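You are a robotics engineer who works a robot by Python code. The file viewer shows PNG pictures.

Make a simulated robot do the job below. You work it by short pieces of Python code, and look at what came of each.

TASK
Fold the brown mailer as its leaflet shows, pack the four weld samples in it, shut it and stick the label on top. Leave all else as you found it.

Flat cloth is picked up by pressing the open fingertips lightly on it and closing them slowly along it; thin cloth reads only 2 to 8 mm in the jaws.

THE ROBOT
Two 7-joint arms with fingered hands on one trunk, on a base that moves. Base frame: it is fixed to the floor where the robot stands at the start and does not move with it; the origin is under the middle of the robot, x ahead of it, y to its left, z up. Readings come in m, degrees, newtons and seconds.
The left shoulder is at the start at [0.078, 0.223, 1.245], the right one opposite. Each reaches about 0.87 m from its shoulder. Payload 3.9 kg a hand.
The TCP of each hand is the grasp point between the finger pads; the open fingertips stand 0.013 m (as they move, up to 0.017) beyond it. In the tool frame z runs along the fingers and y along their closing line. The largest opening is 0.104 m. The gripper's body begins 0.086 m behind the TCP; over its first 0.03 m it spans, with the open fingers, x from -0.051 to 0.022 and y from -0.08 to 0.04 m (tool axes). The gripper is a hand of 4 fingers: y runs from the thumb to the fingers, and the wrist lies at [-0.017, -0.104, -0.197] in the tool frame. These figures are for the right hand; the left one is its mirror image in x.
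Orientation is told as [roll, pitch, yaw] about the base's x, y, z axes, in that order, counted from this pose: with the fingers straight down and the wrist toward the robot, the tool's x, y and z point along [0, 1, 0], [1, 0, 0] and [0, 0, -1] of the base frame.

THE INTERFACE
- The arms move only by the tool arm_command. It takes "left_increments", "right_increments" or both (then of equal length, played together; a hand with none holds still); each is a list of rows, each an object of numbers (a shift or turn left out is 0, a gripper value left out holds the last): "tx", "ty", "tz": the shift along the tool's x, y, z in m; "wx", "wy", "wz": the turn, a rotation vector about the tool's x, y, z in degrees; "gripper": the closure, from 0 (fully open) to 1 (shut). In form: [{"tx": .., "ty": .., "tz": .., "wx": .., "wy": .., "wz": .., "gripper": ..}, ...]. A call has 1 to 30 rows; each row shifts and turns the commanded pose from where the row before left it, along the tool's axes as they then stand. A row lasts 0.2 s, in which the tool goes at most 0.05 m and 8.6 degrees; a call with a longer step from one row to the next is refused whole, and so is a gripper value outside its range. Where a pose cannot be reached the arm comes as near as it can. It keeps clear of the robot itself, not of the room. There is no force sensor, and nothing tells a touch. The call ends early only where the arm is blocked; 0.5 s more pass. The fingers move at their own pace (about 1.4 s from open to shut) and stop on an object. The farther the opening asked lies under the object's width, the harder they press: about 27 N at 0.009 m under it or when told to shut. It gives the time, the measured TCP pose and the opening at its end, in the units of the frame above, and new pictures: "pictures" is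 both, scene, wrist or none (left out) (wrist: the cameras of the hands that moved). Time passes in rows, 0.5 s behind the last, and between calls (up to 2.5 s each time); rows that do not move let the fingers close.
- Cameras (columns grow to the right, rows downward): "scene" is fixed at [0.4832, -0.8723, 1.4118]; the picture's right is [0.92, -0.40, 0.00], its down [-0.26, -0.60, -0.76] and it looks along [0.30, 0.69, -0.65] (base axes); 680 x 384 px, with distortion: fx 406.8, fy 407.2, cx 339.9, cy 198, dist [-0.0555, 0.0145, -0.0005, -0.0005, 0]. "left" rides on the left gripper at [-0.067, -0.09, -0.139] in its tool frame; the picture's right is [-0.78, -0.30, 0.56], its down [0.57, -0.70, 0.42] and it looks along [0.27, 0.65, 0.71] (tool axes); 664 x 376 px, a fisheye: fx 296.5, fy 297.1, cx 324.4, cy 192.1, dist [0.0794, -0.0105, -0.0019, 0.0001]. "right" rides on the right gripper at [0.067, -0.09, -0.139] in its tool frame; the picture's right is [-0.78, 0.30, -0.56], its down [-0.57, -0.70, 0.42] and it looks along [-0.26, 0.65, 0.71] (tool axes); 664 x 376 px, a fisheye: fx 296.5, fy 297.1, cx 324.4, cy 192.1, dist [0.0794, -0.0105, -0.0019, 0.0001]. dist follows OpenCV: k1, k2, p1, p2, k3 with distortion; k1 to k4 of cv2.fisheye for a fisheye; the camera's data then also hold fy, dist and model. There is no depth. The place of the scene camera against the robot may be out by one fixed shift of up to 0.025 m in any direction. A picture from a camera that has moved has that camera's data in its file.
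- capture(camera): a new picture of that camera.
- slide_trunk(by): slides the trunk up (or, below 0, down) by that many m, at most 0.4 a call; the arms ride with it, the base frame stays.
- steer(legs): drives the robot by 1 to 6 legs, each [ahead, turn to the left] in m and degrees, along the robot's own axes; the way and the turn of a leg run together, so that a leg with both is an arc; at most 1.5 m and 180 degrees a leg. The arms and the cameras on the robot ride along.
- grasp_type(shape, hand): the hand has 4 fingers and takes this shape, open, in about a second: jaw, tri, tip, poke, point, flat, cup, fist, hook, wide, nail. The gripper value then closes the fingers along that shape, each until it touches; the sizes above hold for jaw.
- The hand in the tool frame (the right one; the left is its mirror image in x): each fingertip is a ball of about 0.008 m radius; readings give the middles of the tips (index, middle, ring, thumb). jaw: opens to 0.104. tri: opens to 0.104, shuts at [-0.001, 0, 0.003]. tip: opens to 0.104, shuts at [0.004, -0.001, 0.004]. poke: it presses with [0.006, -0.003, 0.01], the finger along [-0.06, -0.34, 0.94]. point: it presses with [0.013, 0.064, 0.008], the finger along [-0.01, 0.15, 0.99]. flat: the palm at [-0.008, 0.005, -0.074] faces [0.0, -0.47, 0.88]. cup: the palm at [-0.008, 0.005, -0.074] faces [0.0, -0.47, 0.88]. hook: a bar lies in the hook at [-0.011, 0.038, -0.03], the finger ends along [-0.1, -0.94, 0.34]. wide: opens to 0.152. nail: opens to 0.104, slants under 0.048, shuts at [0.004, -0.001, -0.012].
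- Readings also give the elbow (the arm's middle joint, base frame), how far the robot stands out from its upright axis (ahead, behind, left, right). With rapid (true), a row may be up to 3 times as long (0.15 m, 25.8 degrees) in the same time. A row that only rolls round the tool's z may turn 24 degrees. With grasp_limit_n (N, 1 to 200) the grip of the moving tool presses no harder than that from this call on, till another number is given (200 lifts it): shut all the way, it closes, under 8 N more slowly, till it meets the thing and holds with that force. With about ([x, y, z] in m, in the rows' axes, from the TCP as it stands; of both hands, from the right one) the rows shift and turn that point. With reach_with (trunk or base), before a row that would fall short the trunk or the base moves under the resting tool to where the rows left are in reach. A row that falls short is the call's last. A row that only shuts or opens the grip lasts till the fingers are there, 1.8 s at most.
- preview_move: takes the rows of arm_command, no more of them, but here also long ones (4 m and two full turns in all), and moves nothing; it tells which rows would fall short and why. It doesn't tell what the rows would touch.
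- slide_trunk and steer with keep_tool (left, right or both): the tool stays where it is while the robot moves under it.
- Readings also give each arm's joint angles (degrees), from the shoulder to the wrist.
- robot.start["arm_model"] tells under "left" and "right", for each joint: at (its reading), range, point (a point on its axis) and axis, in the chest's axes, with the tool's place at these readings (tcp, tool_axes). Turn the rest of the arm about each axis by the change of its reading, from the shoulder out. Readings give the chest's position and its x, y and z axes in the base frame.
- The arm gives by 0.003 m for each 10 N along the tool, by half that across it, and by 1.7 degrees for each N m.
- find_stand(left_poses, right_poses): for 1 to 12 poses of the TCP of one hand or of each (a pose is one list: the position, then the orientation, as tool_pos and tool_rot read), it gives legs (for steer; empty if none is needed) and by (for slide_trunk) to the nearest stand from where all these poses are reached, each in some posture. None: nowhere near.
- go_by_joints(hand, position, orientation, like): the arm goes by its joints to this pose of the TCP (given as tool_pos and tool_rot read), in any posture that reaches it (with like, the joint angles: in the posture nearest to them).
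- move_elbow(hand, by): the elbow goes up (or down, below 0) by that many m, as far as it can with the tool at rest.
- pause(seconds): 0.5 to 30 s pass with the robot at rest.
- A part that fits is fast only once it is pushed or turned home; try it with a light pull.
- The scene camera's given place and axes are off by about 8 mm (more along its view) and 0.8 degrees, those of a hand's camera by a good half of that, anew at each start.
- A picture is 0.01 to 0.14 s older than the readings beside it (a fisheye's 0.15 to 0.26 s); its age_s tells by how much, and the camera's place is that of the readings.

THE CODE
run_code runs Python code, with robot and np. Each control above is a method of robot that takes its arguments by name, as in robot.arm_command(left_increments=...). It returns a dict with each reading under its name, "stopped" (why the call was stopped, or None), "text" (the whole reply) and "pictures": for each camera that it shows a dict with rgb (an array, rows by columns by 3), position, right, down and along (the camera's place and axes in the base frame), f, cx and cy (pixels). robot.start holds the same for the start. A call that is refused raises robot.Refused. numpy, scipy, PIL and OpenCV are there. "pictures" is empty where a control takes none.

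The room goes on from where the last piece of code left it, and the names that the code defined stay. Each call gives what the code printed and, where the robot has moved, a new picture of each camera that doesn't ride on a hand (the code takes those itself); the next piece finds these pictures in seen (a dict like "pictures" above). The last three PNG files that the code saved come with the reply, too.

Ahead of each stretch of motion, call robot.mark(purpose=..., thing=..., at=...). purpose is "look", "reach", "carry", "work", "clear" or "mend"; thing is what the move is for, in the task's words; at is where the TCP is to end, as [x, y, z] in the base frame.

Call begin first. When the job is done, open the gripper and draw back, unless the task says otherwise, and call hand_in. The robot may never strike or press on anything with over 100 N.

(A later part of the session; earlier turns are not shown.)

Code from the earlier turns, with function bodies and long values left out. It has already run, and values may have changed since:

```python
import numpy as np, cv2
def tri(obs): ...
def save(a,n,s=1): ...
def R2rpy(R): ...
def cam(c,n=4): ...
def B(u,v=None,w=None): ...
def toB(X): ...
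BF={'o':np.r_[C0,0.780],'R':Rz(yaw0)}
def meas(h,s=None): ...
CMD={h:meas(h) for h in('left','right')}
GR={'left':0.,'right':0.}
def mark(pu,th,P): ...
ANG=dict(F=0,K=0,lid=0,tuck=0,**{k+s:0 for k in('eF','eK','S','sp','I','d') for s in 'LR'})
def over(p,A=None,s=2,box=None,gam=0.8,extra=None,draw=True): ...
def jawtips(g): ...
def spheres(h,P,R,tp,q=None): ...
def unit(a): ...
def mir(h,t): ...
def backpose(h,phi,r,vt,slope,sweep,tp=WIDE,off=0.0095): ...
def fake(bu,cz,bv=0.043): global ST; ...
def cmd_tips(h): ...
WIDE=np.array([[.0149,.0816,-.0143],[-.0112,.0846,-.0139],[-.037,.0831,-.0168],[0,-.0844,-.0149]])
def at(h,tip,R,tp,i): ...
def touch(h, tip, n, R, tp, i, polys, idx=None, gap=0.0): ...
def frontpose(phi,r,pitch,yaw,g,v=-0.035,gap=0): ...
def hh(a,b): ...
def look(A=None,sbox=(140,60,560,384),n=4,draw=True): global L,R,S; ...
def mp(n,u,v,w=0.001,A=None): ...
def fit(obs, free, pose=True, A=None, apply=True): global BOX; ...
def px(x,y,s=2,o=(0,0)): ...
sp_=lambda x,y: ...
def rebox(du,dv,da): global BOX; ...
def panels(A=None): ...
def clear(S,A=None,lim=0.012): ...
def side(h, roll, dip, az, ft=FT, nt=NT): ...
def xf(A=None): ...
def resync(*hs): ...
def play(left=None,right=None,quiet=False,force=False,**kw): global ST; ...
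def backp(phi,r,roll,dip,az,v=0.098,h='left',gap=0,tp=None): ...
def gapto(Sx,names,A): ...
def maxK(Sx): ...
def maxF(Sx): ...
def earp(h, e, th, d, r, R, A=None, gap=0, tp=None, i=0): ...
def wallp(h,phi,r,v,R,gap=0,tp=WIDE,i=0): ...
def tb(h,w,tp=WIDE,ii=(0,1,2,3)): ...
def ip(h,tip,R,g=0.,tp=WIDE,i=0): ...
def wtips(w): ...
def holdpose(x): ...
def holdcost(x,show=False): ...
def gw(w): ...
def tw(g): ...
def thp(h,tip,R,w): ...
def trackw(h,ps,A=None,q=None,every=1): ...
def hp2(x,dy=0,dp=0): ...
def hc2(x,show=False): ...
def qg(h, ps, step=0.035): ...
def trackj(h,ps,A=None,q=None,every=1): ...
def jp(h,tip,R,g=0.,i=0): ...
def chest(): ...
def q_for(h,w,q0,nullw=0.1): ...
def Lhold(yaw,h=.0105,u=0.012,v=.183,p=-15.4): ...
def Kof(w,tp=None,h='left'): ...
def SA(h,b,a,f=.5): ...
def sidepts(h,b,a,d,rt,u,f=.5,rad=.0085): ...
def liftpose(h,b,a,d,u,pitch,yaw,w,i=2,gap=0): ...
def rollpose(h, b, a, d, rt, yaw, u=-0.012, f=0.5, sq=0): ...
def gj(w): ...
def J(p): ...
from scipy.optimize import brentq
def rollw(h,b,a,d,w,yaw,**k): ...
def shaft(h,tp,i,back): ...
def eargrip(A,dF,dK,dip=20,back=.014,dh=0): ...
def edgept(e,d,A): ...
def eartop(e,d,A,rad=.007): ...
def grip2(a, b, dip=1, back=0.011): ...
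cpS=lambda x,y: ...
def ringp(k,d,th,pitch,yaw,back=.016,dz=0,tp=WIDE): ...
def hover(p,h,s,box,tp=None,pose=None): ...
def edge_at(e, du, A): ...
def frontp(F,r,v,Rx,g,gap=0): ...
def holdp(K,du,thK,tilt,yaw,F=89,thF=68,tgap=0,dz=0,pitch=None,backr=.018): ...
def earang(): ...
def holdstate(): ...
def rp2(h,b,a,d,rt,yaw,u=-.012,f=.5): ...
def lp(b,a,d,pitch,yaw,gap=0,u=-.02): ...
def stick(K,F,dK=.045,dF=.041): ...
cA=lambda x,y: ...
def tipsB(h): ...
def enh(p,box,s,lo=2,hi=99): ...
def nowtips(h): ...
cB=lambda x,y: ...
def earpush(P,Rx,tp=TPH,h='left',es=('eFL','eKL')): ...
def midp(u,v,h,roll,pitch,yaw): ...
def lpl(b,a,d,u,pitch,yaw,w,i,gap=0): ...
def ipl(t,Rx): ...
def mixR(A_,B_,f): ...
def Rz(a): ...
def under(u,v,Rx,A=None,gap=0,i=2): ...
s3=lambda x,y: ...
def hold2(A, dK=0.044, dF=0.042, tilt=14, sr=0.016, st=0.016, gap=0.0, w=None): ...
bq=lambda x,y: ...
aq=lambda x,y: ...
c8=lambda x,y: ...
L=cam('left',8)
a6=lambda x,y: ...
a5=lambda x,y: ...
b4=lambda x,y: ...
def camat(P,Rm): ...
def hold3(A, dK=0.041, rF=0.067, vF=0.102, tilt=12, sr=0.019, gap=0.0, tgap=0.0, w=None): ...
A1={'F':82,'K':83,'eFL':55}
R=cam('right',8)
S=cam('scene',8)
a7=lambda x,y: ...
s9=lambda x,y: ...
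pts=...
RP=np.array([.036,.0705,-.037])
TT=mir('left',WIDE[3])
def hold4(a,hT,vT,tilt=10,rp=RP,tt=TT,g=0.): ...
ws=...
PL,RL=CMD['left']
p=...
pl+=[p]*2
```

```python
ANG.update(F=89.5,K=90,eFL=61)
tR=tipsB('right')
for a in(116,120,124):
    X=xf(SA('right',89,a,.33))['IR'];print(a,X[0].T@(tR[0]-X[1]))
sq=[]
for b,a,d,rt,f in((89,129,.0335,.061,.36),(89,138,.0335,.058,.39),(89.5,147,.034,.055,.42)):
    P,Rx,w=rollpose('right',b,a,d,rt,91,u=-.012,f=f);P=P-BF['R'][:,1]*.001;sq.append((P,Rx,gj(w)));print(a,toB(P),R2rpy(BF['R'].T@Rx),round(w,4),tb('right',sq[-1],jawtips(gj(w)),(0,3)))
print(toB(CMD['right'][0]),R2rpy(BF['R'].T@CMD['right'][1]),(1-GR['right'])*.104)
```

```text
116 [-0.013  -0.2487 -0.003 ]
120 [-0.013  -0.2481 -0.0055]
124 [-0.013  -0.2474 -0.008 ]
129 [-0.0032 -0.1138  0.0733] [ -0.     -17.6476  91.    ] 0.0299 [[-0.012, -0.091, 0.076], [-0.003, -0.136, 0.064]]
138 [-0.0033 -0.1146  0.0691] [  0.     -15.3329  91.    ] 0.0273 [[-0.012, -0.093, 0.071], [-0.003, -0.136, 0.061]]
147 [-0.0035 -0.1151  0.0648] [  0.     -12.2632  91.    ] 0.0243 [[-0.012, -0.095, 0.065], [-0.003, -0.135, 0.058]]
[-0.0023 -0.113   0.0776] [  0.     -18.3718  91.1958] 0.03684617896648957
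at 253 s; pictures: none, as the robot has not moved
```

```python
pr=[sq[0],sq[0],(sq[1][0],sq[1][1],sq[0][2]),(sq[1][0],sq[1][1],sq[2][2]),sq[2],sq[2],sq[2]]
mark('work','right inner wall of the mailer: roll it over the ears',sq[-1][0])
play(right=pr,grasp_limit_n=14)
print(tipsB('right'),tipsB('left'));ANG.update(SA('right',89.5,147,.42));look()
```

```text
left B [-0.0373  0.0947  0.0935] err mm [ 0.5 -0.9  3.6] deg 0.7 w 0.1242 q [-5.1, 30.7, 1.8, 104.6, 120.4, -65.4, -13.5]
right B [-0.0037 -0.1146  0.0648] err mm [-0.3  0.5 -0. ] deg 1.0 w 0.0237 q [12.0, 49.2, -27.5, 131.1, 71.0, -62.1, -24.7]
[[-0.0123 -0.0968  0.0653]
 [ 0.0073 -0.0937  0.0652]
 [ 0.0276 -0.0982  0.0684]
 [-0.0032 -0.1326  0.0588]] [[ 0.0222  0.091   0.1278]
 [ 0.0312  0.0942  0.106 ]
 [ 0.0375  0.1016  0.0825]
 [-0.1015  0.1003  0.0719]]
at 256 s; pictures: scene, l.png, r.png, s.png
```

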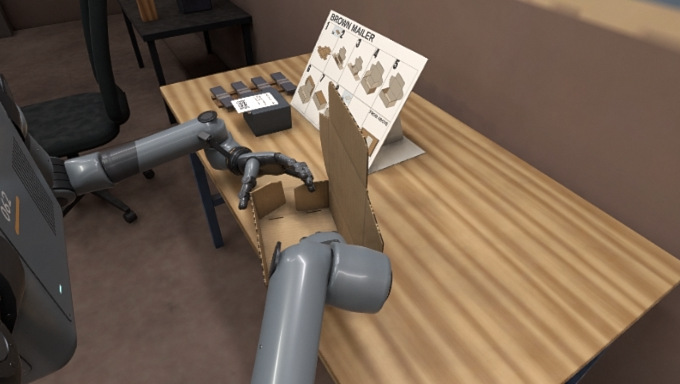

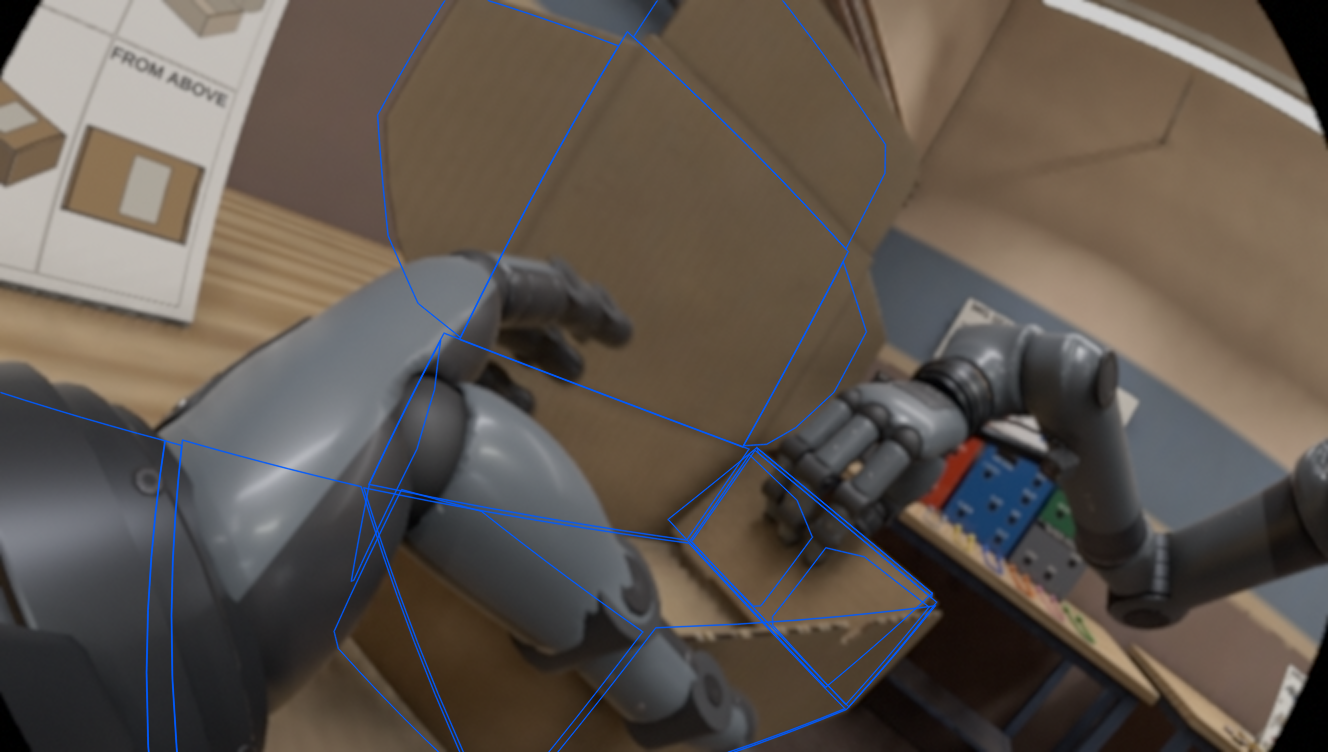

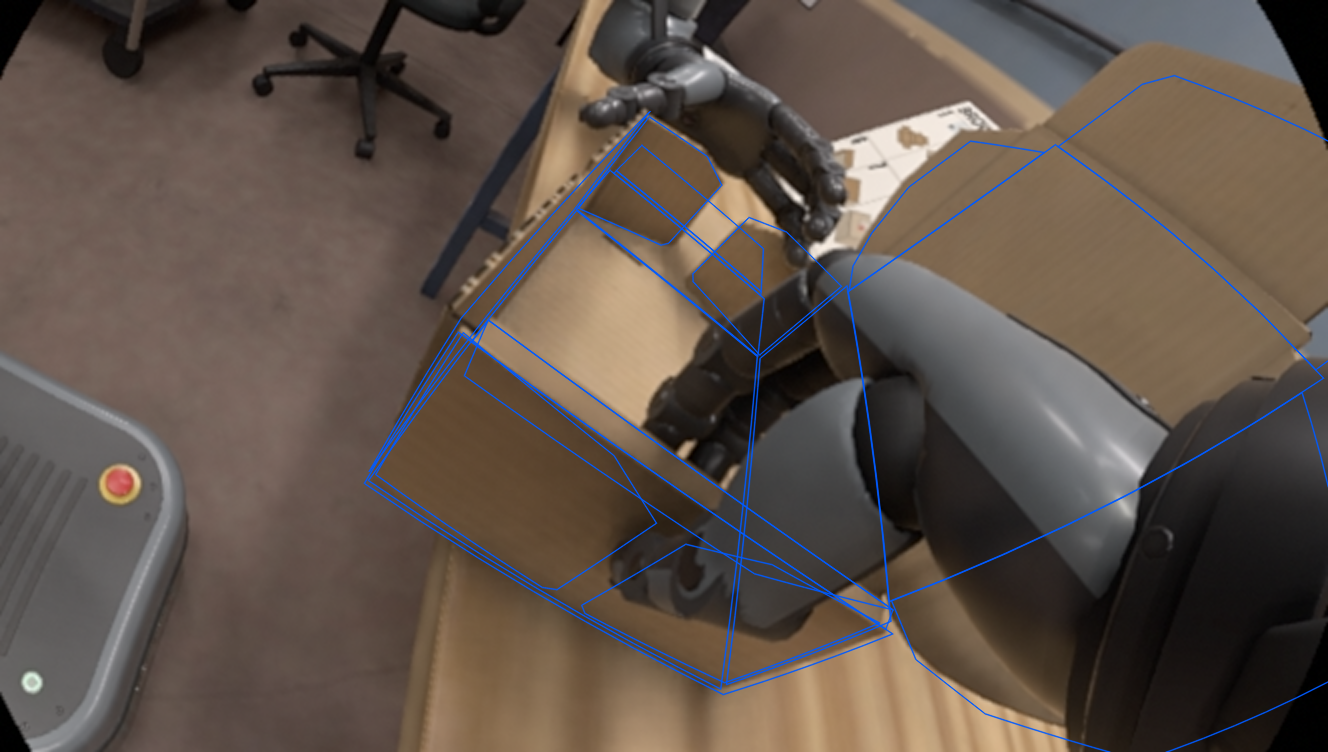

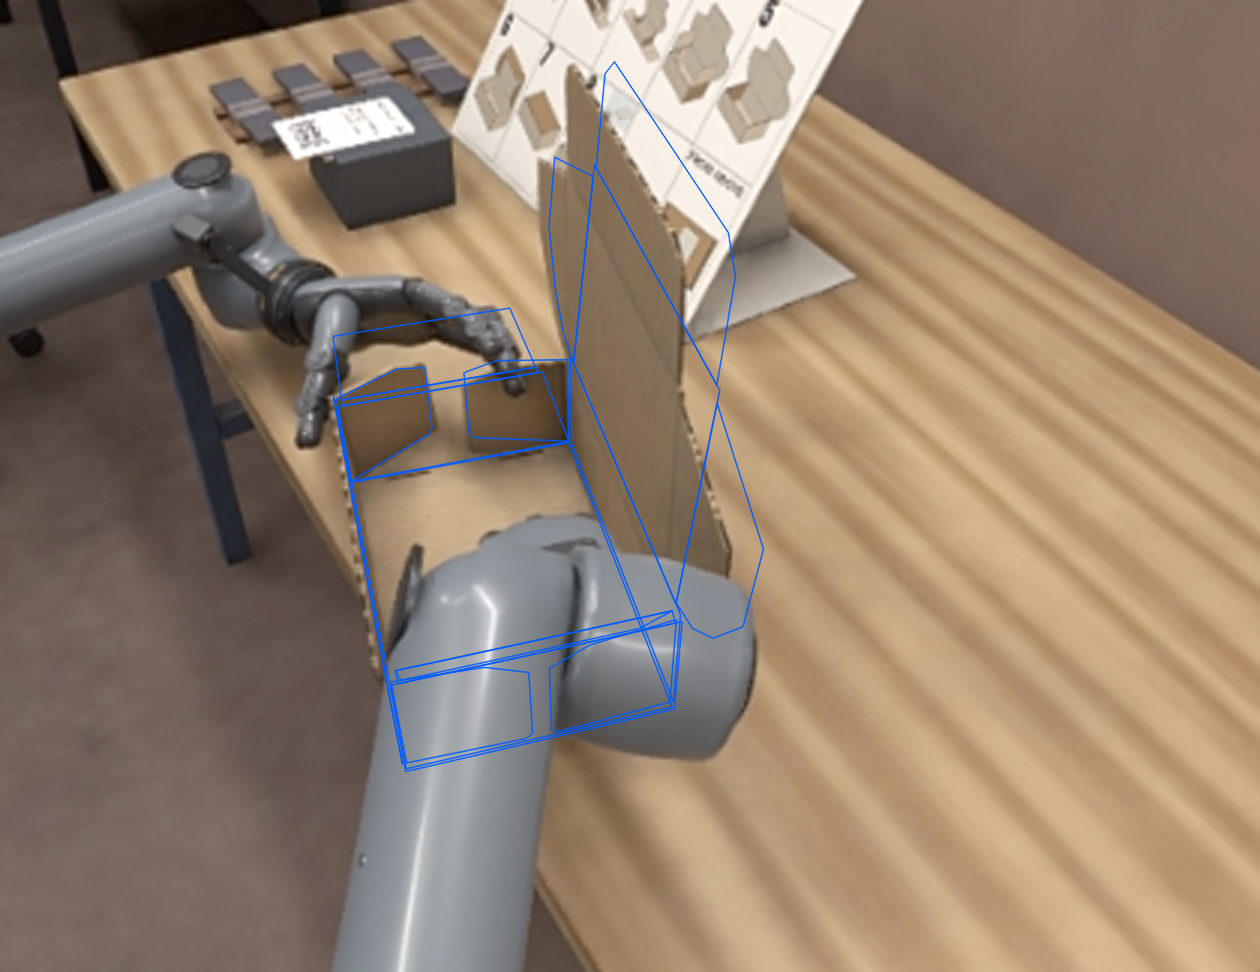

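```python
def rollp(h,b,a,d,pitch,yaw,**k):
    rt=brentq(lambda r:R2rpy(BF['R'].T@rollpose(h,b,a,d,r,yaw,**k)[1])[1]-pitch,0.0835-d-.025,0.0835-d+.02);return rollpose(h,b,a,d,rt,yaw,**k)
sq=[]
for b,a,d,f in((90,156,.038,.43),(90,164,.044,.45),(90,171,.05,.47),(90,177,.055,.48)):
    P,Rx,w=rollp('right',b,a,d,-12,90.5,u=-.012,f=f);sq.append((P,Rx,gj(w)));print(a,toB(P),R2rpy(BF['R'].T@Rx),round(w,4),tb('right',sq[-1],jawtips(gj(w)),(0,3)))
pr=[sq[0],sq[0],sq[1],sq[1],sq[2],sq[2],(sq[3][0],sq[3][1],1.),(sq[3][0],sq[3][1],1.),(sq[3][0],sq[3][1],1.)]
mark('work','right inner wall of the mailer: press it out against the ears',sq[-1][0])
play(right=pr)
print(tipsB('right'),tipsB('left'));ANG.update(SA('right',90,178,.48));ANG.update(K=92,F=88);look(n=6);save(enh(L,(320,200,500,376),6),'l.png')
```

```text
156 [-0.0038 -0.1147  0.0569] [  0.  -12.   90.5] 0.022 [[-0.012, -0.095, 0.057], [-0.004, -0.133, 0.05]]
164 [-0.0039 -0.116   0.0477] [  0.  -12.   90.5] 0.0193 [[-0.012, -0.098, 0.048], [-0.004, -0.134, 0.041]]
171 [-0.0041 -0.1179  0.0393] [  0.  -12.   90.5] 0.0153 [[-0.012, -0.102, 0.039], [-0.004, -0.134, 0.033]]
177 [-0.0044 -0.1203  0.0328] [  0.  -12.   90.5] 0.0104 [[-0.012, -0.107, 0.032], [-0.004, -0.134, 0.027]]
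left B [-0.0387  0.0937  0.0913] err mm [-0.9 -1.9  1.4] deg 0.4 w 0.1307 q [-5.1, 30.7, 1.7, 104.5, 120.4, -65.5, -13.4]
right B [-0.0045 -0.1171  0.0371] err mm [-0.2  3.2  4.3] deg 0.6 w 0.016 q [9.8, 48.9, -29.3, 128.9, 69.6, -59.4, -28.1]
[[-0.0121 -0.1035  0.0363]
 [ 0.006  -0.1031  0.0367]
 [ 0.026  -0.1028  0.04  ]
 [-0.0037 -0.1263  0.0348]] [[ 0.025   0.0918  0.1284]
 [ 0.0348  0.0954  0.1056]
 [ 0.0411  0.1041  0.0822]
 [-0.1084  0.1028  0.0682]]
at 258 s; pictures: scene, r.png, s.png, l.png
```

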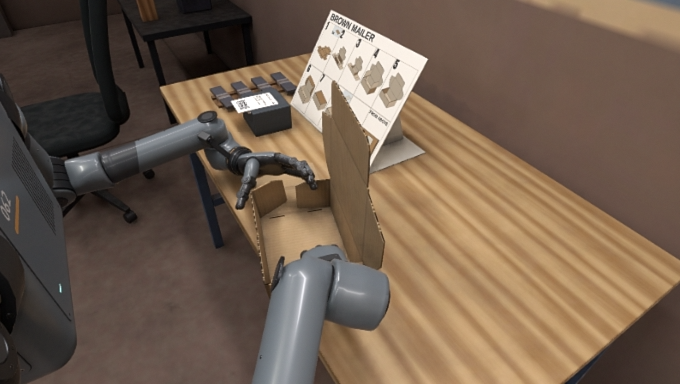

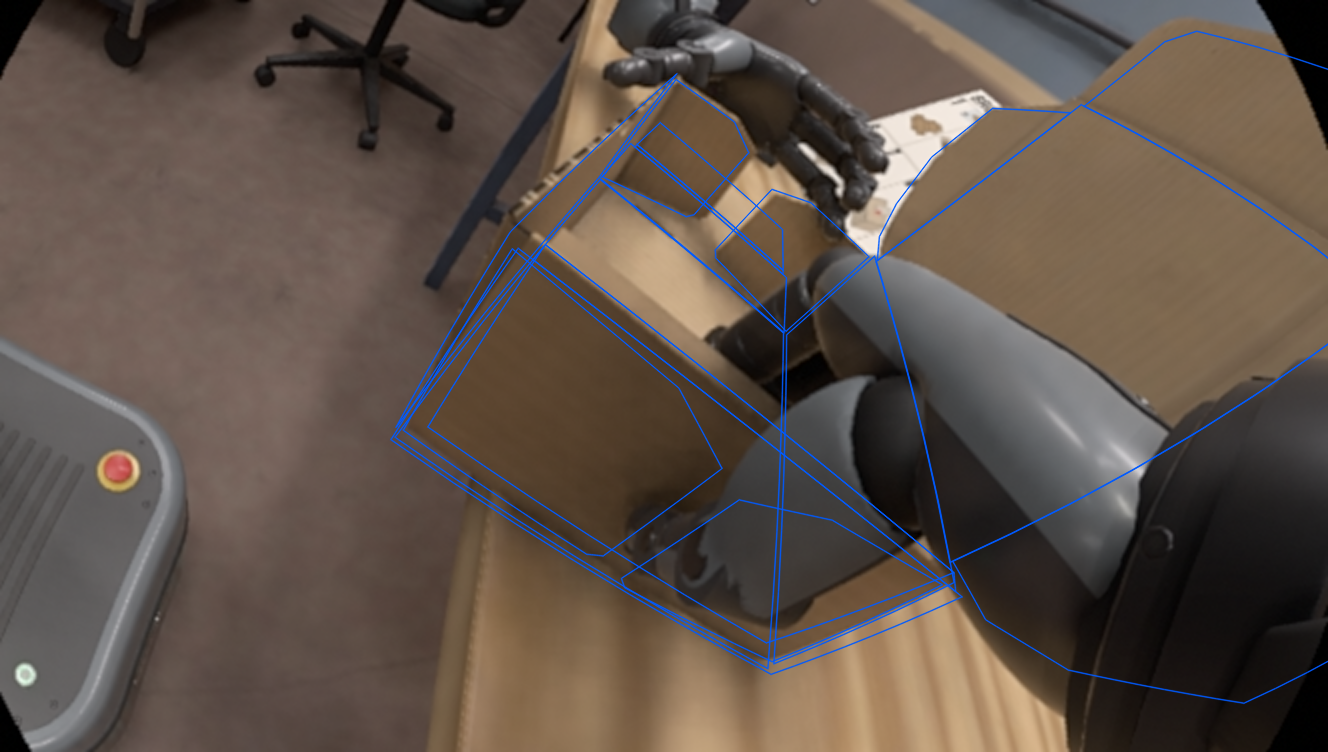

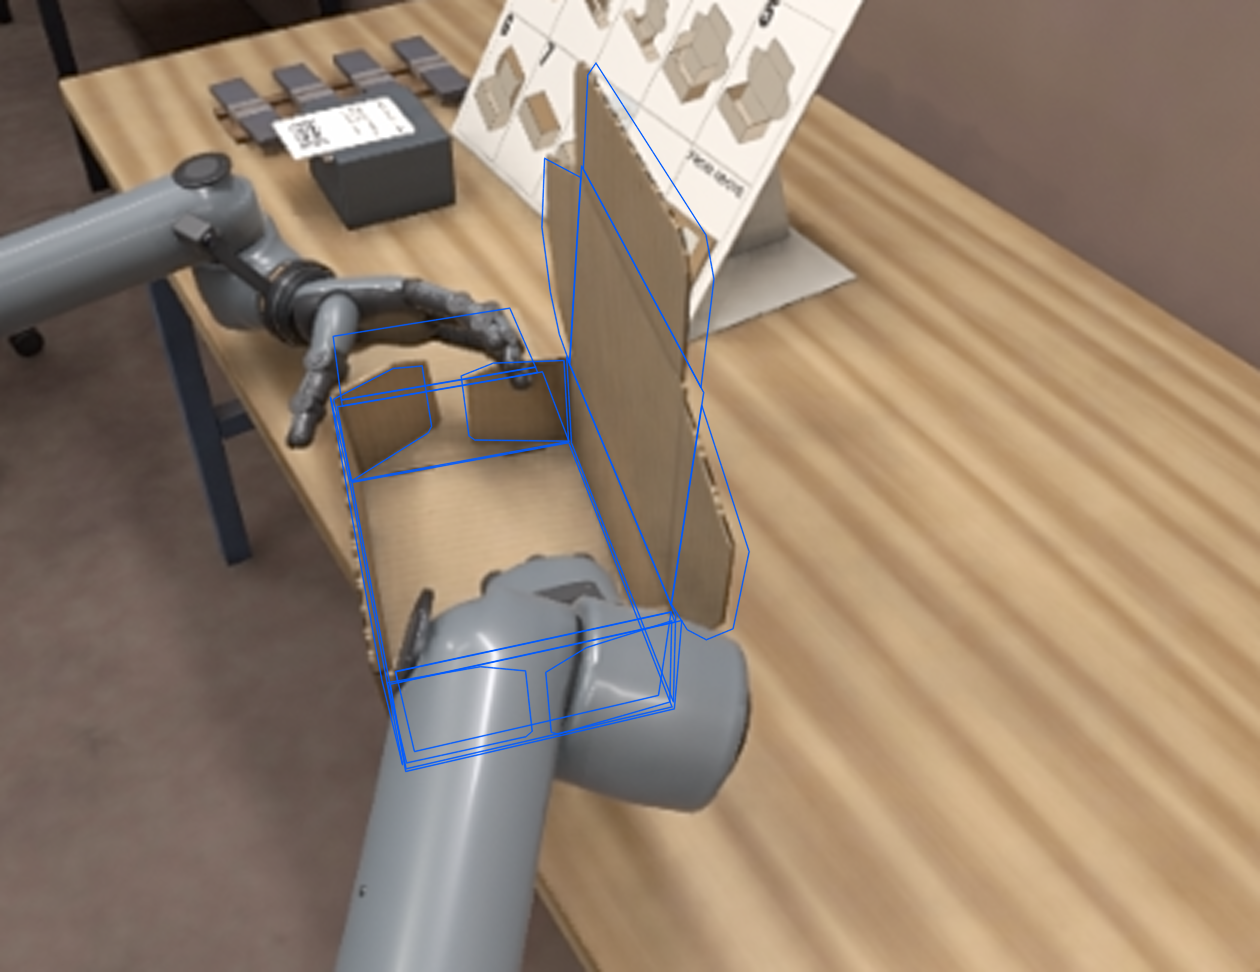

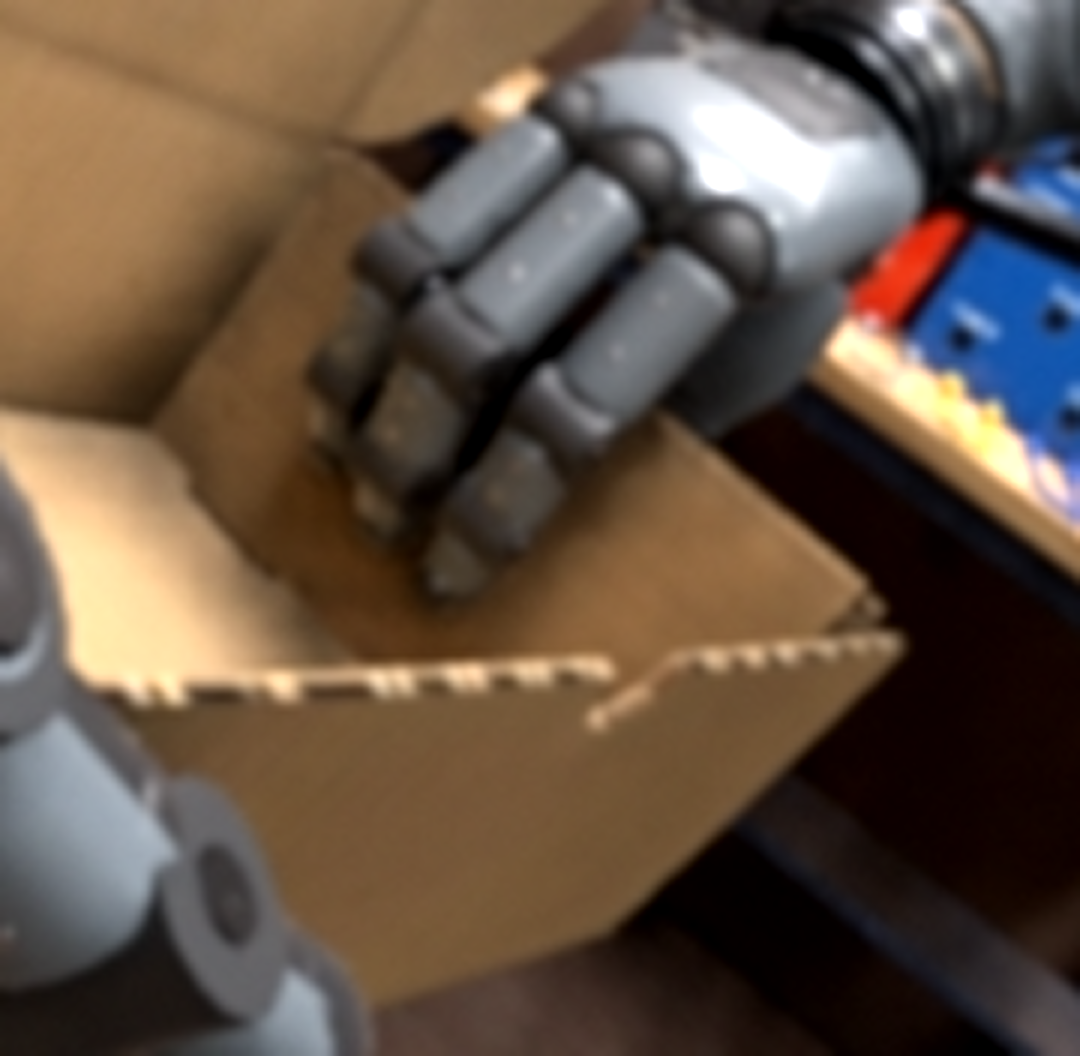

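```python
L=cam('left',12);R=cam('right',8)
a6=lambda x,y:px(x,y,6,(320,200))
save(enh(L,(335,260,385,315),18),'a.png');save(enh(R,(190,80,400,280),5),'b.png');save(over(S,None,8,(230,150,360,260),draw=False),'c.png')
```

```text
at 258 s; pictures: a.png, b.png, c.png
```

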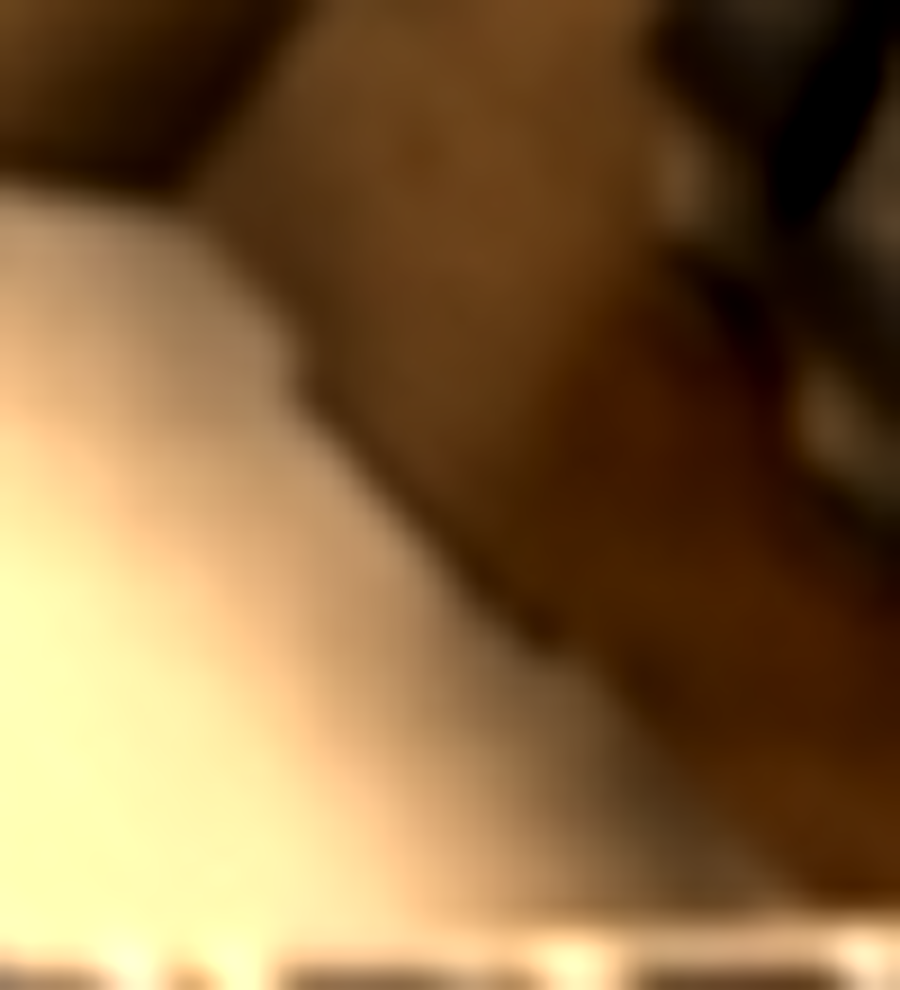

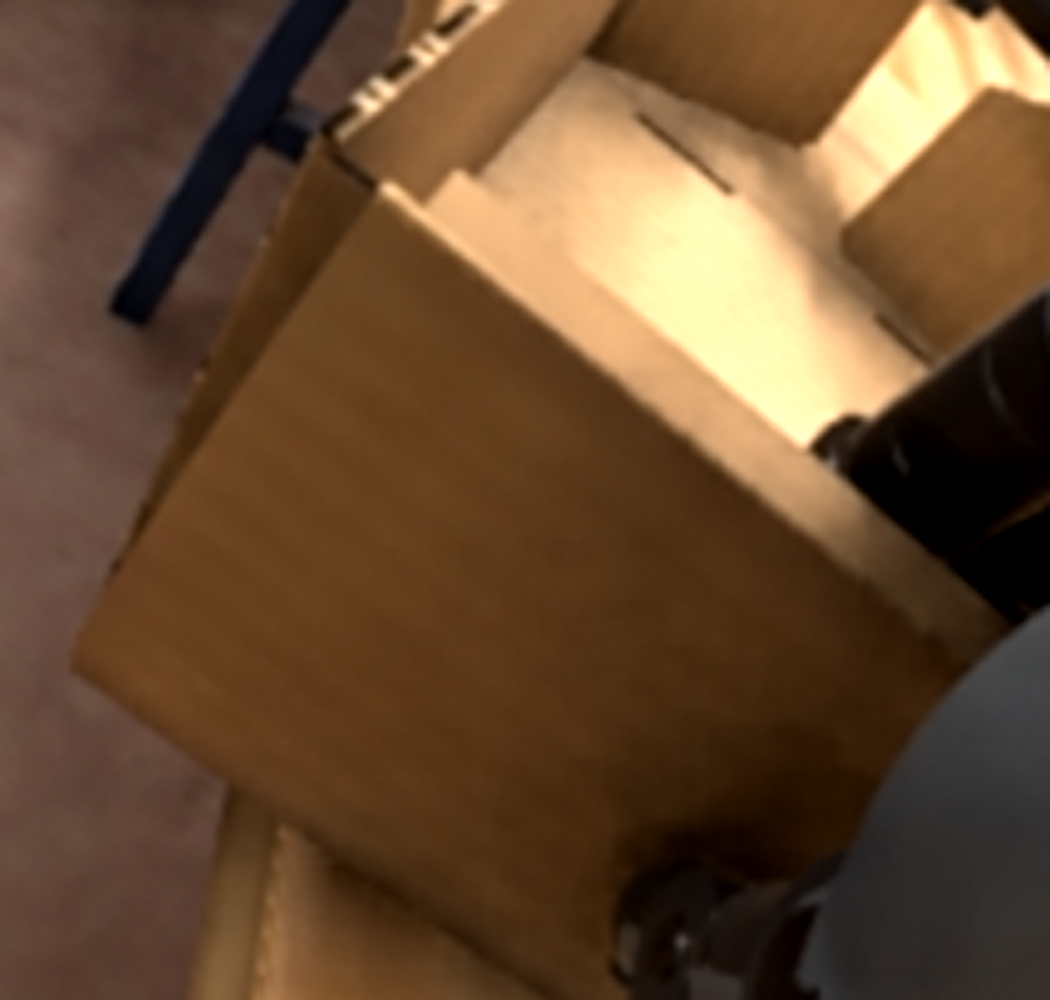

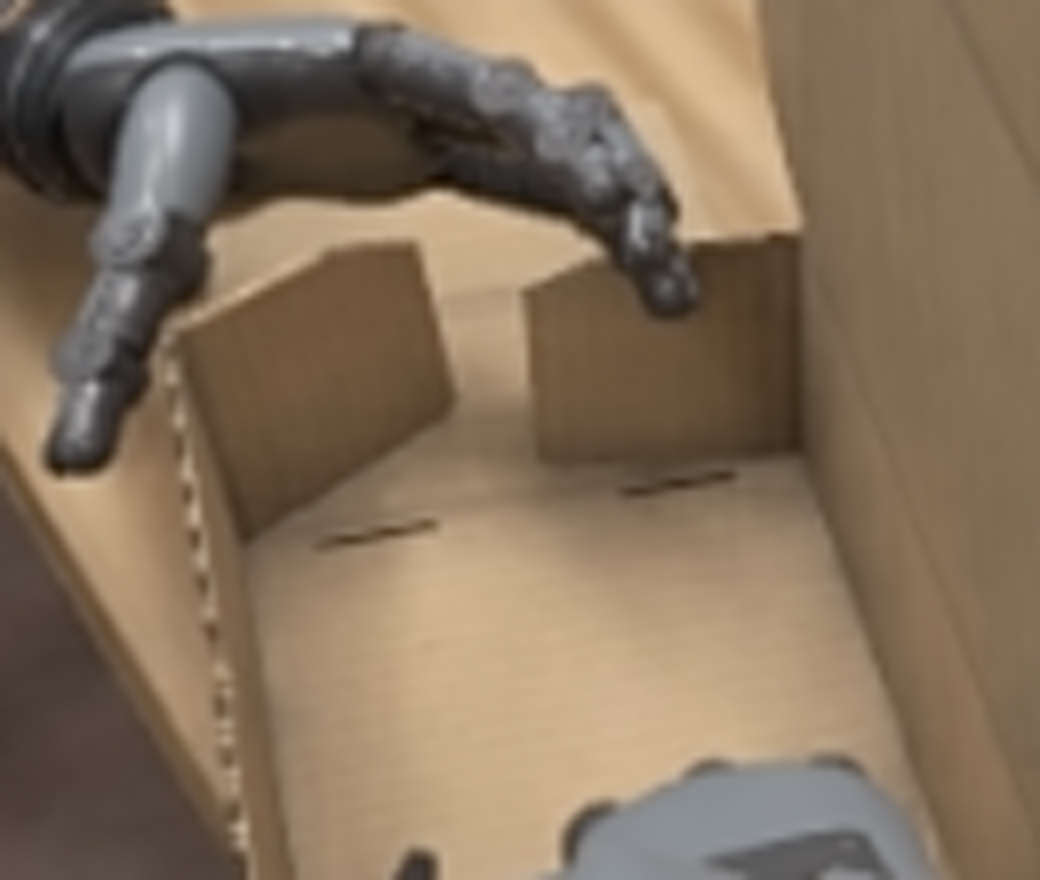

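```python
c8=lambda x,y:px(x,y,8,(230,150));b5=lambda x,y:px(x,y,5,(190,80));a18=lambda x,y:px(x,y,18,(335,260))
fit([(S,c8(245,542),'floor',-.0805,.1205,.003),(S,c8(803,452),'floor',.0805,.1205,.003),(S,c8(170,335),'F',-.162,.12,0.0015),(S,c8(800,235),'K',.162,.12,.003),(S,c8(320,547),'floor',-.0585,.1167,.003),(S,c8(437,523),'floor',-.0255,.1167,.003),(S,c8(622,493),'floor',.0255,.1167,.003),(S,c8(735,474),'floor',.0585,.1167,.003),
(R,b5(72,665),'SR',-.081,-.1235,0),(R,b5(383,185),'SR',-.081,-.206,0),(R,b5(322,132),'F',-.162,-.12,0),(R,b5(640,118),'floor',-.0585,.1167,.003),(R,b5(732,191),'floor',-.0255,.1167,.003),(R,px(773,650),'SR',.081,-.1235,0),
(L,a6(905,640),'F',-.162,-.12,0),(L,a6(343,143),'K',.162,-.112,.003),(L,a6(885,605),'SR',-.081,-.206,0),
(S,c8(415,242),'eFL',-.144,.194),(S,c8(455,405),'eFL',-.086,.194),(S,c8(523,292),'eKL',.144,.194),(S,sp_(582,62),'tuck',.392,.092),(S,sp_(735,545),'dR',.282,-.186)],['F','K','eFL','eKL','SR','lid'])
print(tipsB('right'),toB(CMD['right'][0]),toB(meas('right')[0]))
X=np.array([B([u,v,.003]) for u in(.0255,.0585) for v in(-.1147,-.1187)])
save(over(L,None,18,(335,260,385,315),draw=False,extra=X),'a.png')
```

```text
box [ -0.1117   0.08   -17.3892] {'F': 85.8, 'K': 94.7, 'eFL': 65.1, 'eKL': 76.3, 'SR': 90.6, 'lid': -6.9} res [-1.7  0.   0.7 -1.1 -0.9 -2.2 -2.2 -1.9 -0.7 -1.2 -0.3 -0.8 -0.5 -0.9 -0.  -1.1 -2.6 -0.2  0.3  0.5  0.9 -2.5 -0.5 -2.3  0.6 -0.6 -0.2  7.1 -1.5 -0.6 -4.8
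  0.8 -1.7 -0.8  0.9 -0.3 -0.  -0.7 -1.6 -0.2  1.  -1.  -1.7 -0.1]
[[-0.013  -0.111   0.0363]
 [ 0.0051 -0.1104  0.0367]
 [ 0.0251 -0.1097  0.04  ]
 [-0.0043 -0.1337  0.0348]] [-0.005  -0.1277  0.0328] [-0.0052 -0.1245  0.0371]
at 258 s; pictures: a.png
```

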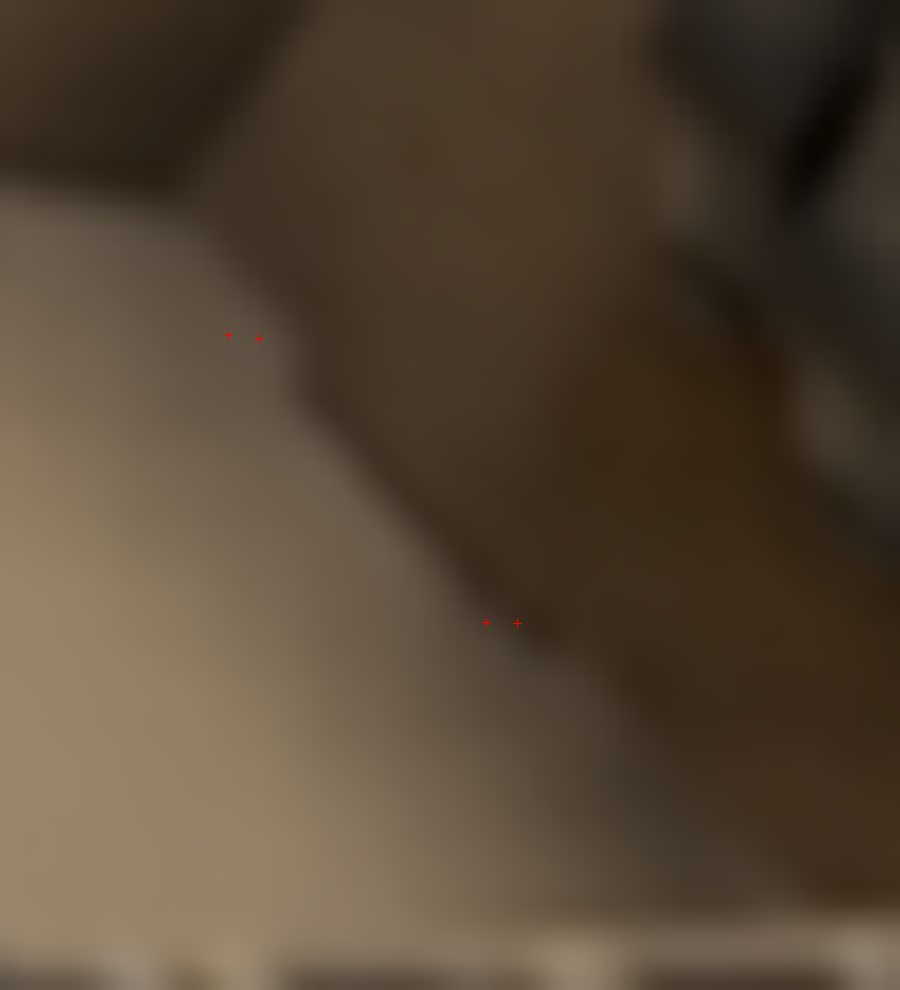

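```python
PR,RR=CMD['right'];p0=toB(PR);PL,RL=CMD['left']
pr=[(B([p0[0],p0[1]+.003*min(1,(k+1)/2),h]),RR,1.) for k,h in enumerate((.030,.026,.022,.019,.017,.017))]
pl=[(PL+BF['R']@[.001*k,0,0],RL,GR['left']) for k in(1,2,3)]
mark('work','top of the right wall of the mailer: press the tabs down into their slots',pr[-1][0])
play(pl,pr)
print(tipsB('right'),tipsB('left'));L=cam('left',12);R=cam('right',8);S=cam('scene',4)
save(enh(L,(320,200,500,376),6),'l.png');save(enh(L,(335,260,385,315),18),'a.png');save(over(R,None,2,draw=False),'r.png')
```

```text
left B [-0.0405  0.0857  0.0935] err mm [-1.6 -1.9  3.6] deg 0.5 w 0.1302 q [-4.8, 30.6, 1.5, 104.2, 120.2, -65.3, -13.3]
right B [-0.0064 -0.1234  0.022 ] err mm [-1.4  1.3  5. ] deg 0.9 w 0.0161 q [9.4, 48.0, -31.0, 127.3, 68.2, -58.2, -29.2]
[[-0.0144 -0.1113  0.0213]
 [ 0.0048 -0.1102  0.0233]
 [ 0.0241 -0.1102  0.0251]
 [-0.0058 -0.1331  0.0184]] [[ 0.0232  0.0849  0.1306]
 [ 0.0329  0.0887  0.1078]
 [ 0.039   0.0974  0.0844]
 [-0.1104  0.0937  0.0705]]
at 259 s; pictures: scene, l.png, a.png, r.png
```

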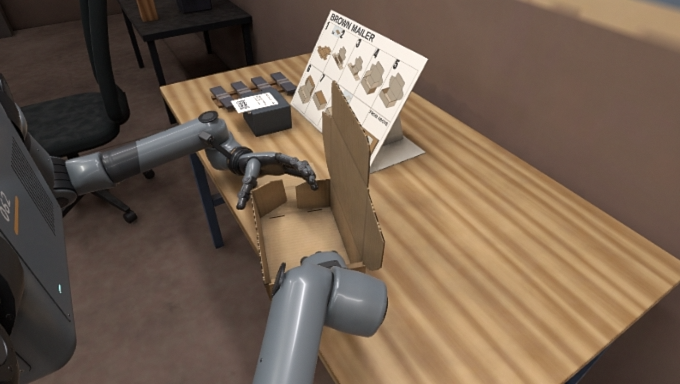

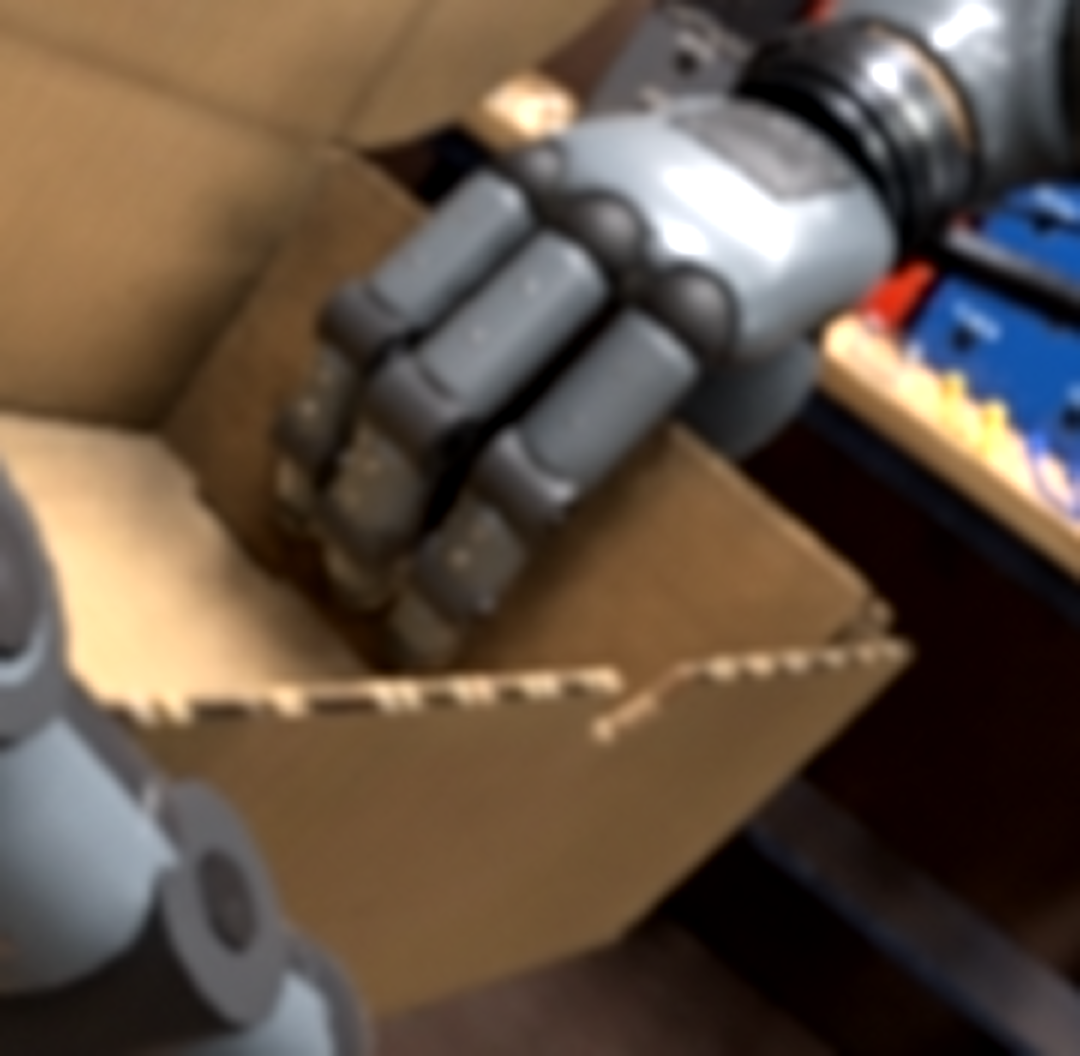

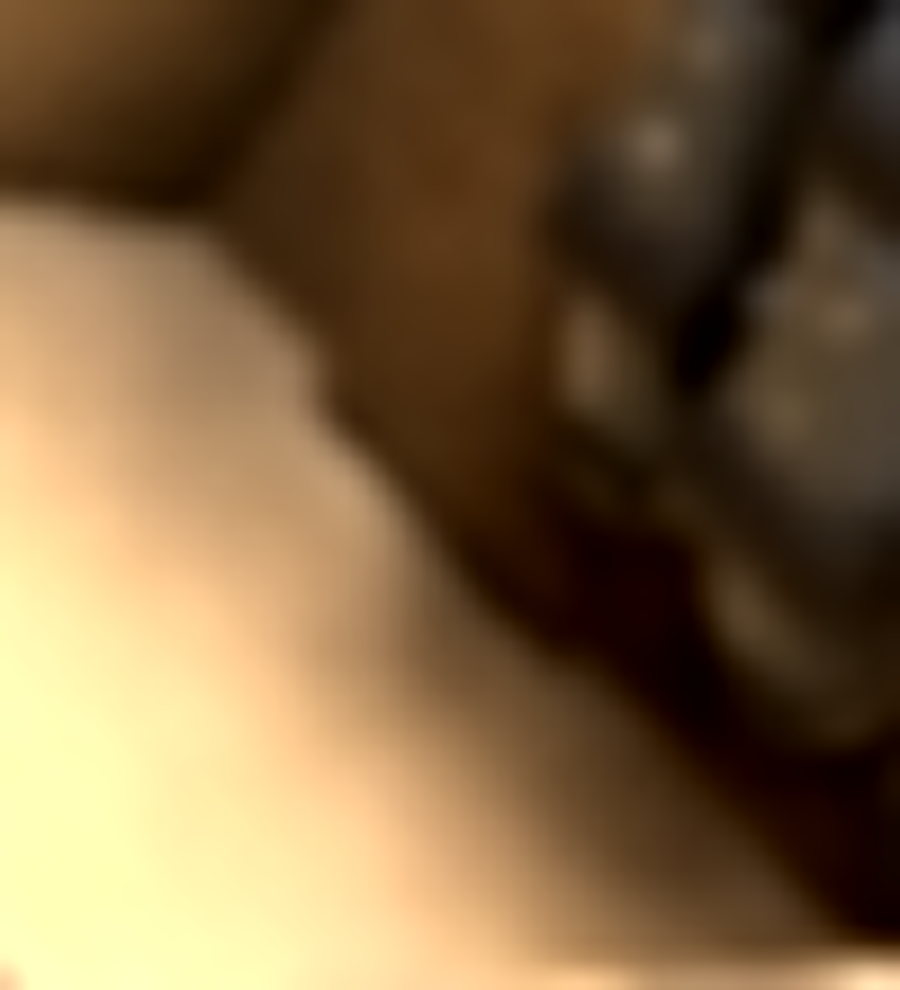

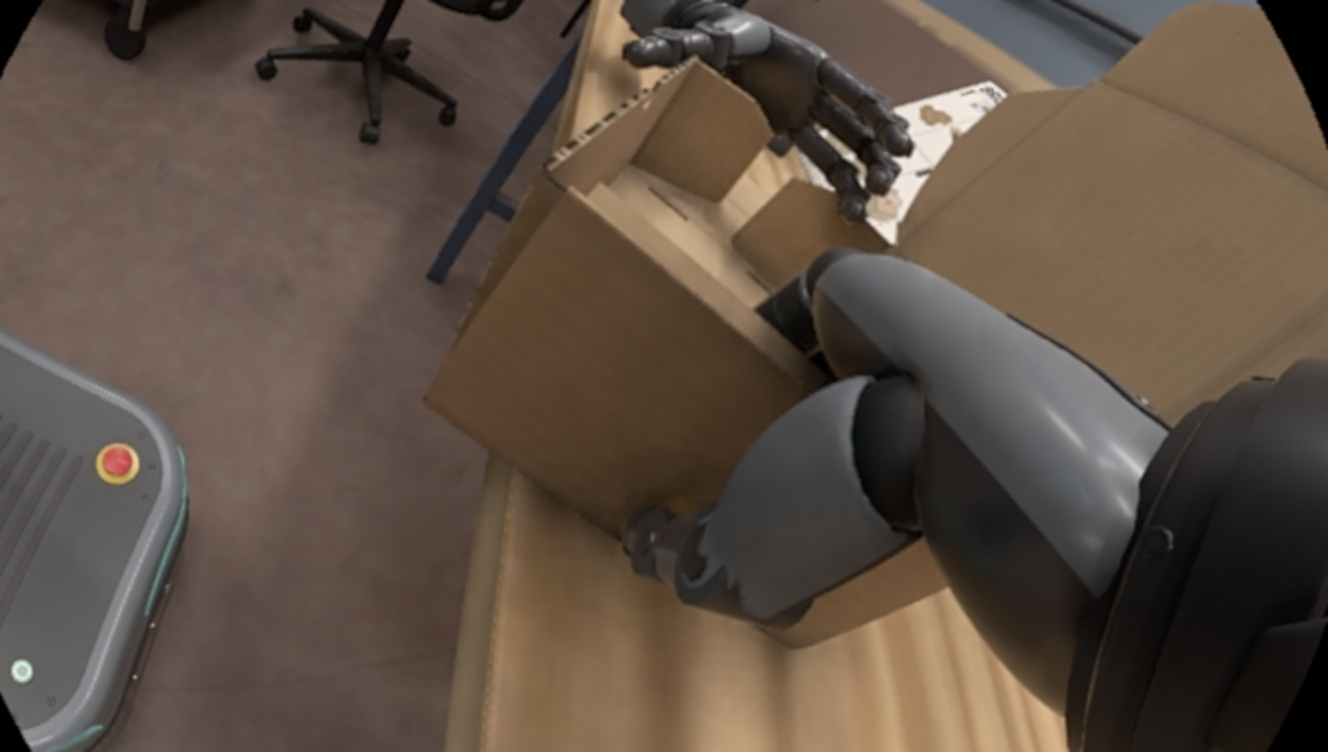

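```python
PR,RR=CMD['right']
pr=[(PR-[0,0,z],RR,1.) for z in(.003,.006,.006)]
mark('work','top of the right wall of the mailer: press the tabs down into their slots',pr[-1][0])
play(right=pr)
print(tipsB('right'),tipsB('left'));L=cam('left',12);R=cam('right',8);S=cam('scene',4)
save(enh(L,(320,200,500,376),6),'l.png');save(enh(L,(335,260,385,315),18),'a.png');save(over(R,None,2,draw=False),'r.png')
```

```text
left B [-0.0405  0.0862  0.0933] err mm [-1.6 -1.4  3.4] deg 0.5 w 0.1325 q [-4.8, 30.6, 1.6, 104.2, 120.3, -65.4, -13.4]
right B [-0.0059 -0.1249  0.0154] err mm [-0.9 -0.2  4.4] deg 0.9 w 0.0152 q [9.0, 47.8, -31.4, 126.7, 68.0, -57.6, -29.8]
[[-0.0139 -0.1127  0.0147]
 [ 0.0053 -0.1125  0.0162]
 [ 0.0254 -0.1117  0.0178]
 [-0.0053 -0.1346  0.0119]] [[ 0.0232  0.0855  0.1304]
 [ 0.033   0.0893  0.1076]
 [ 0.039   0.098   0.0842]
 [-0.1078  0.0928  0.0707]]
at 260 s; pictures: scene, l.png, a.png, r.png
```

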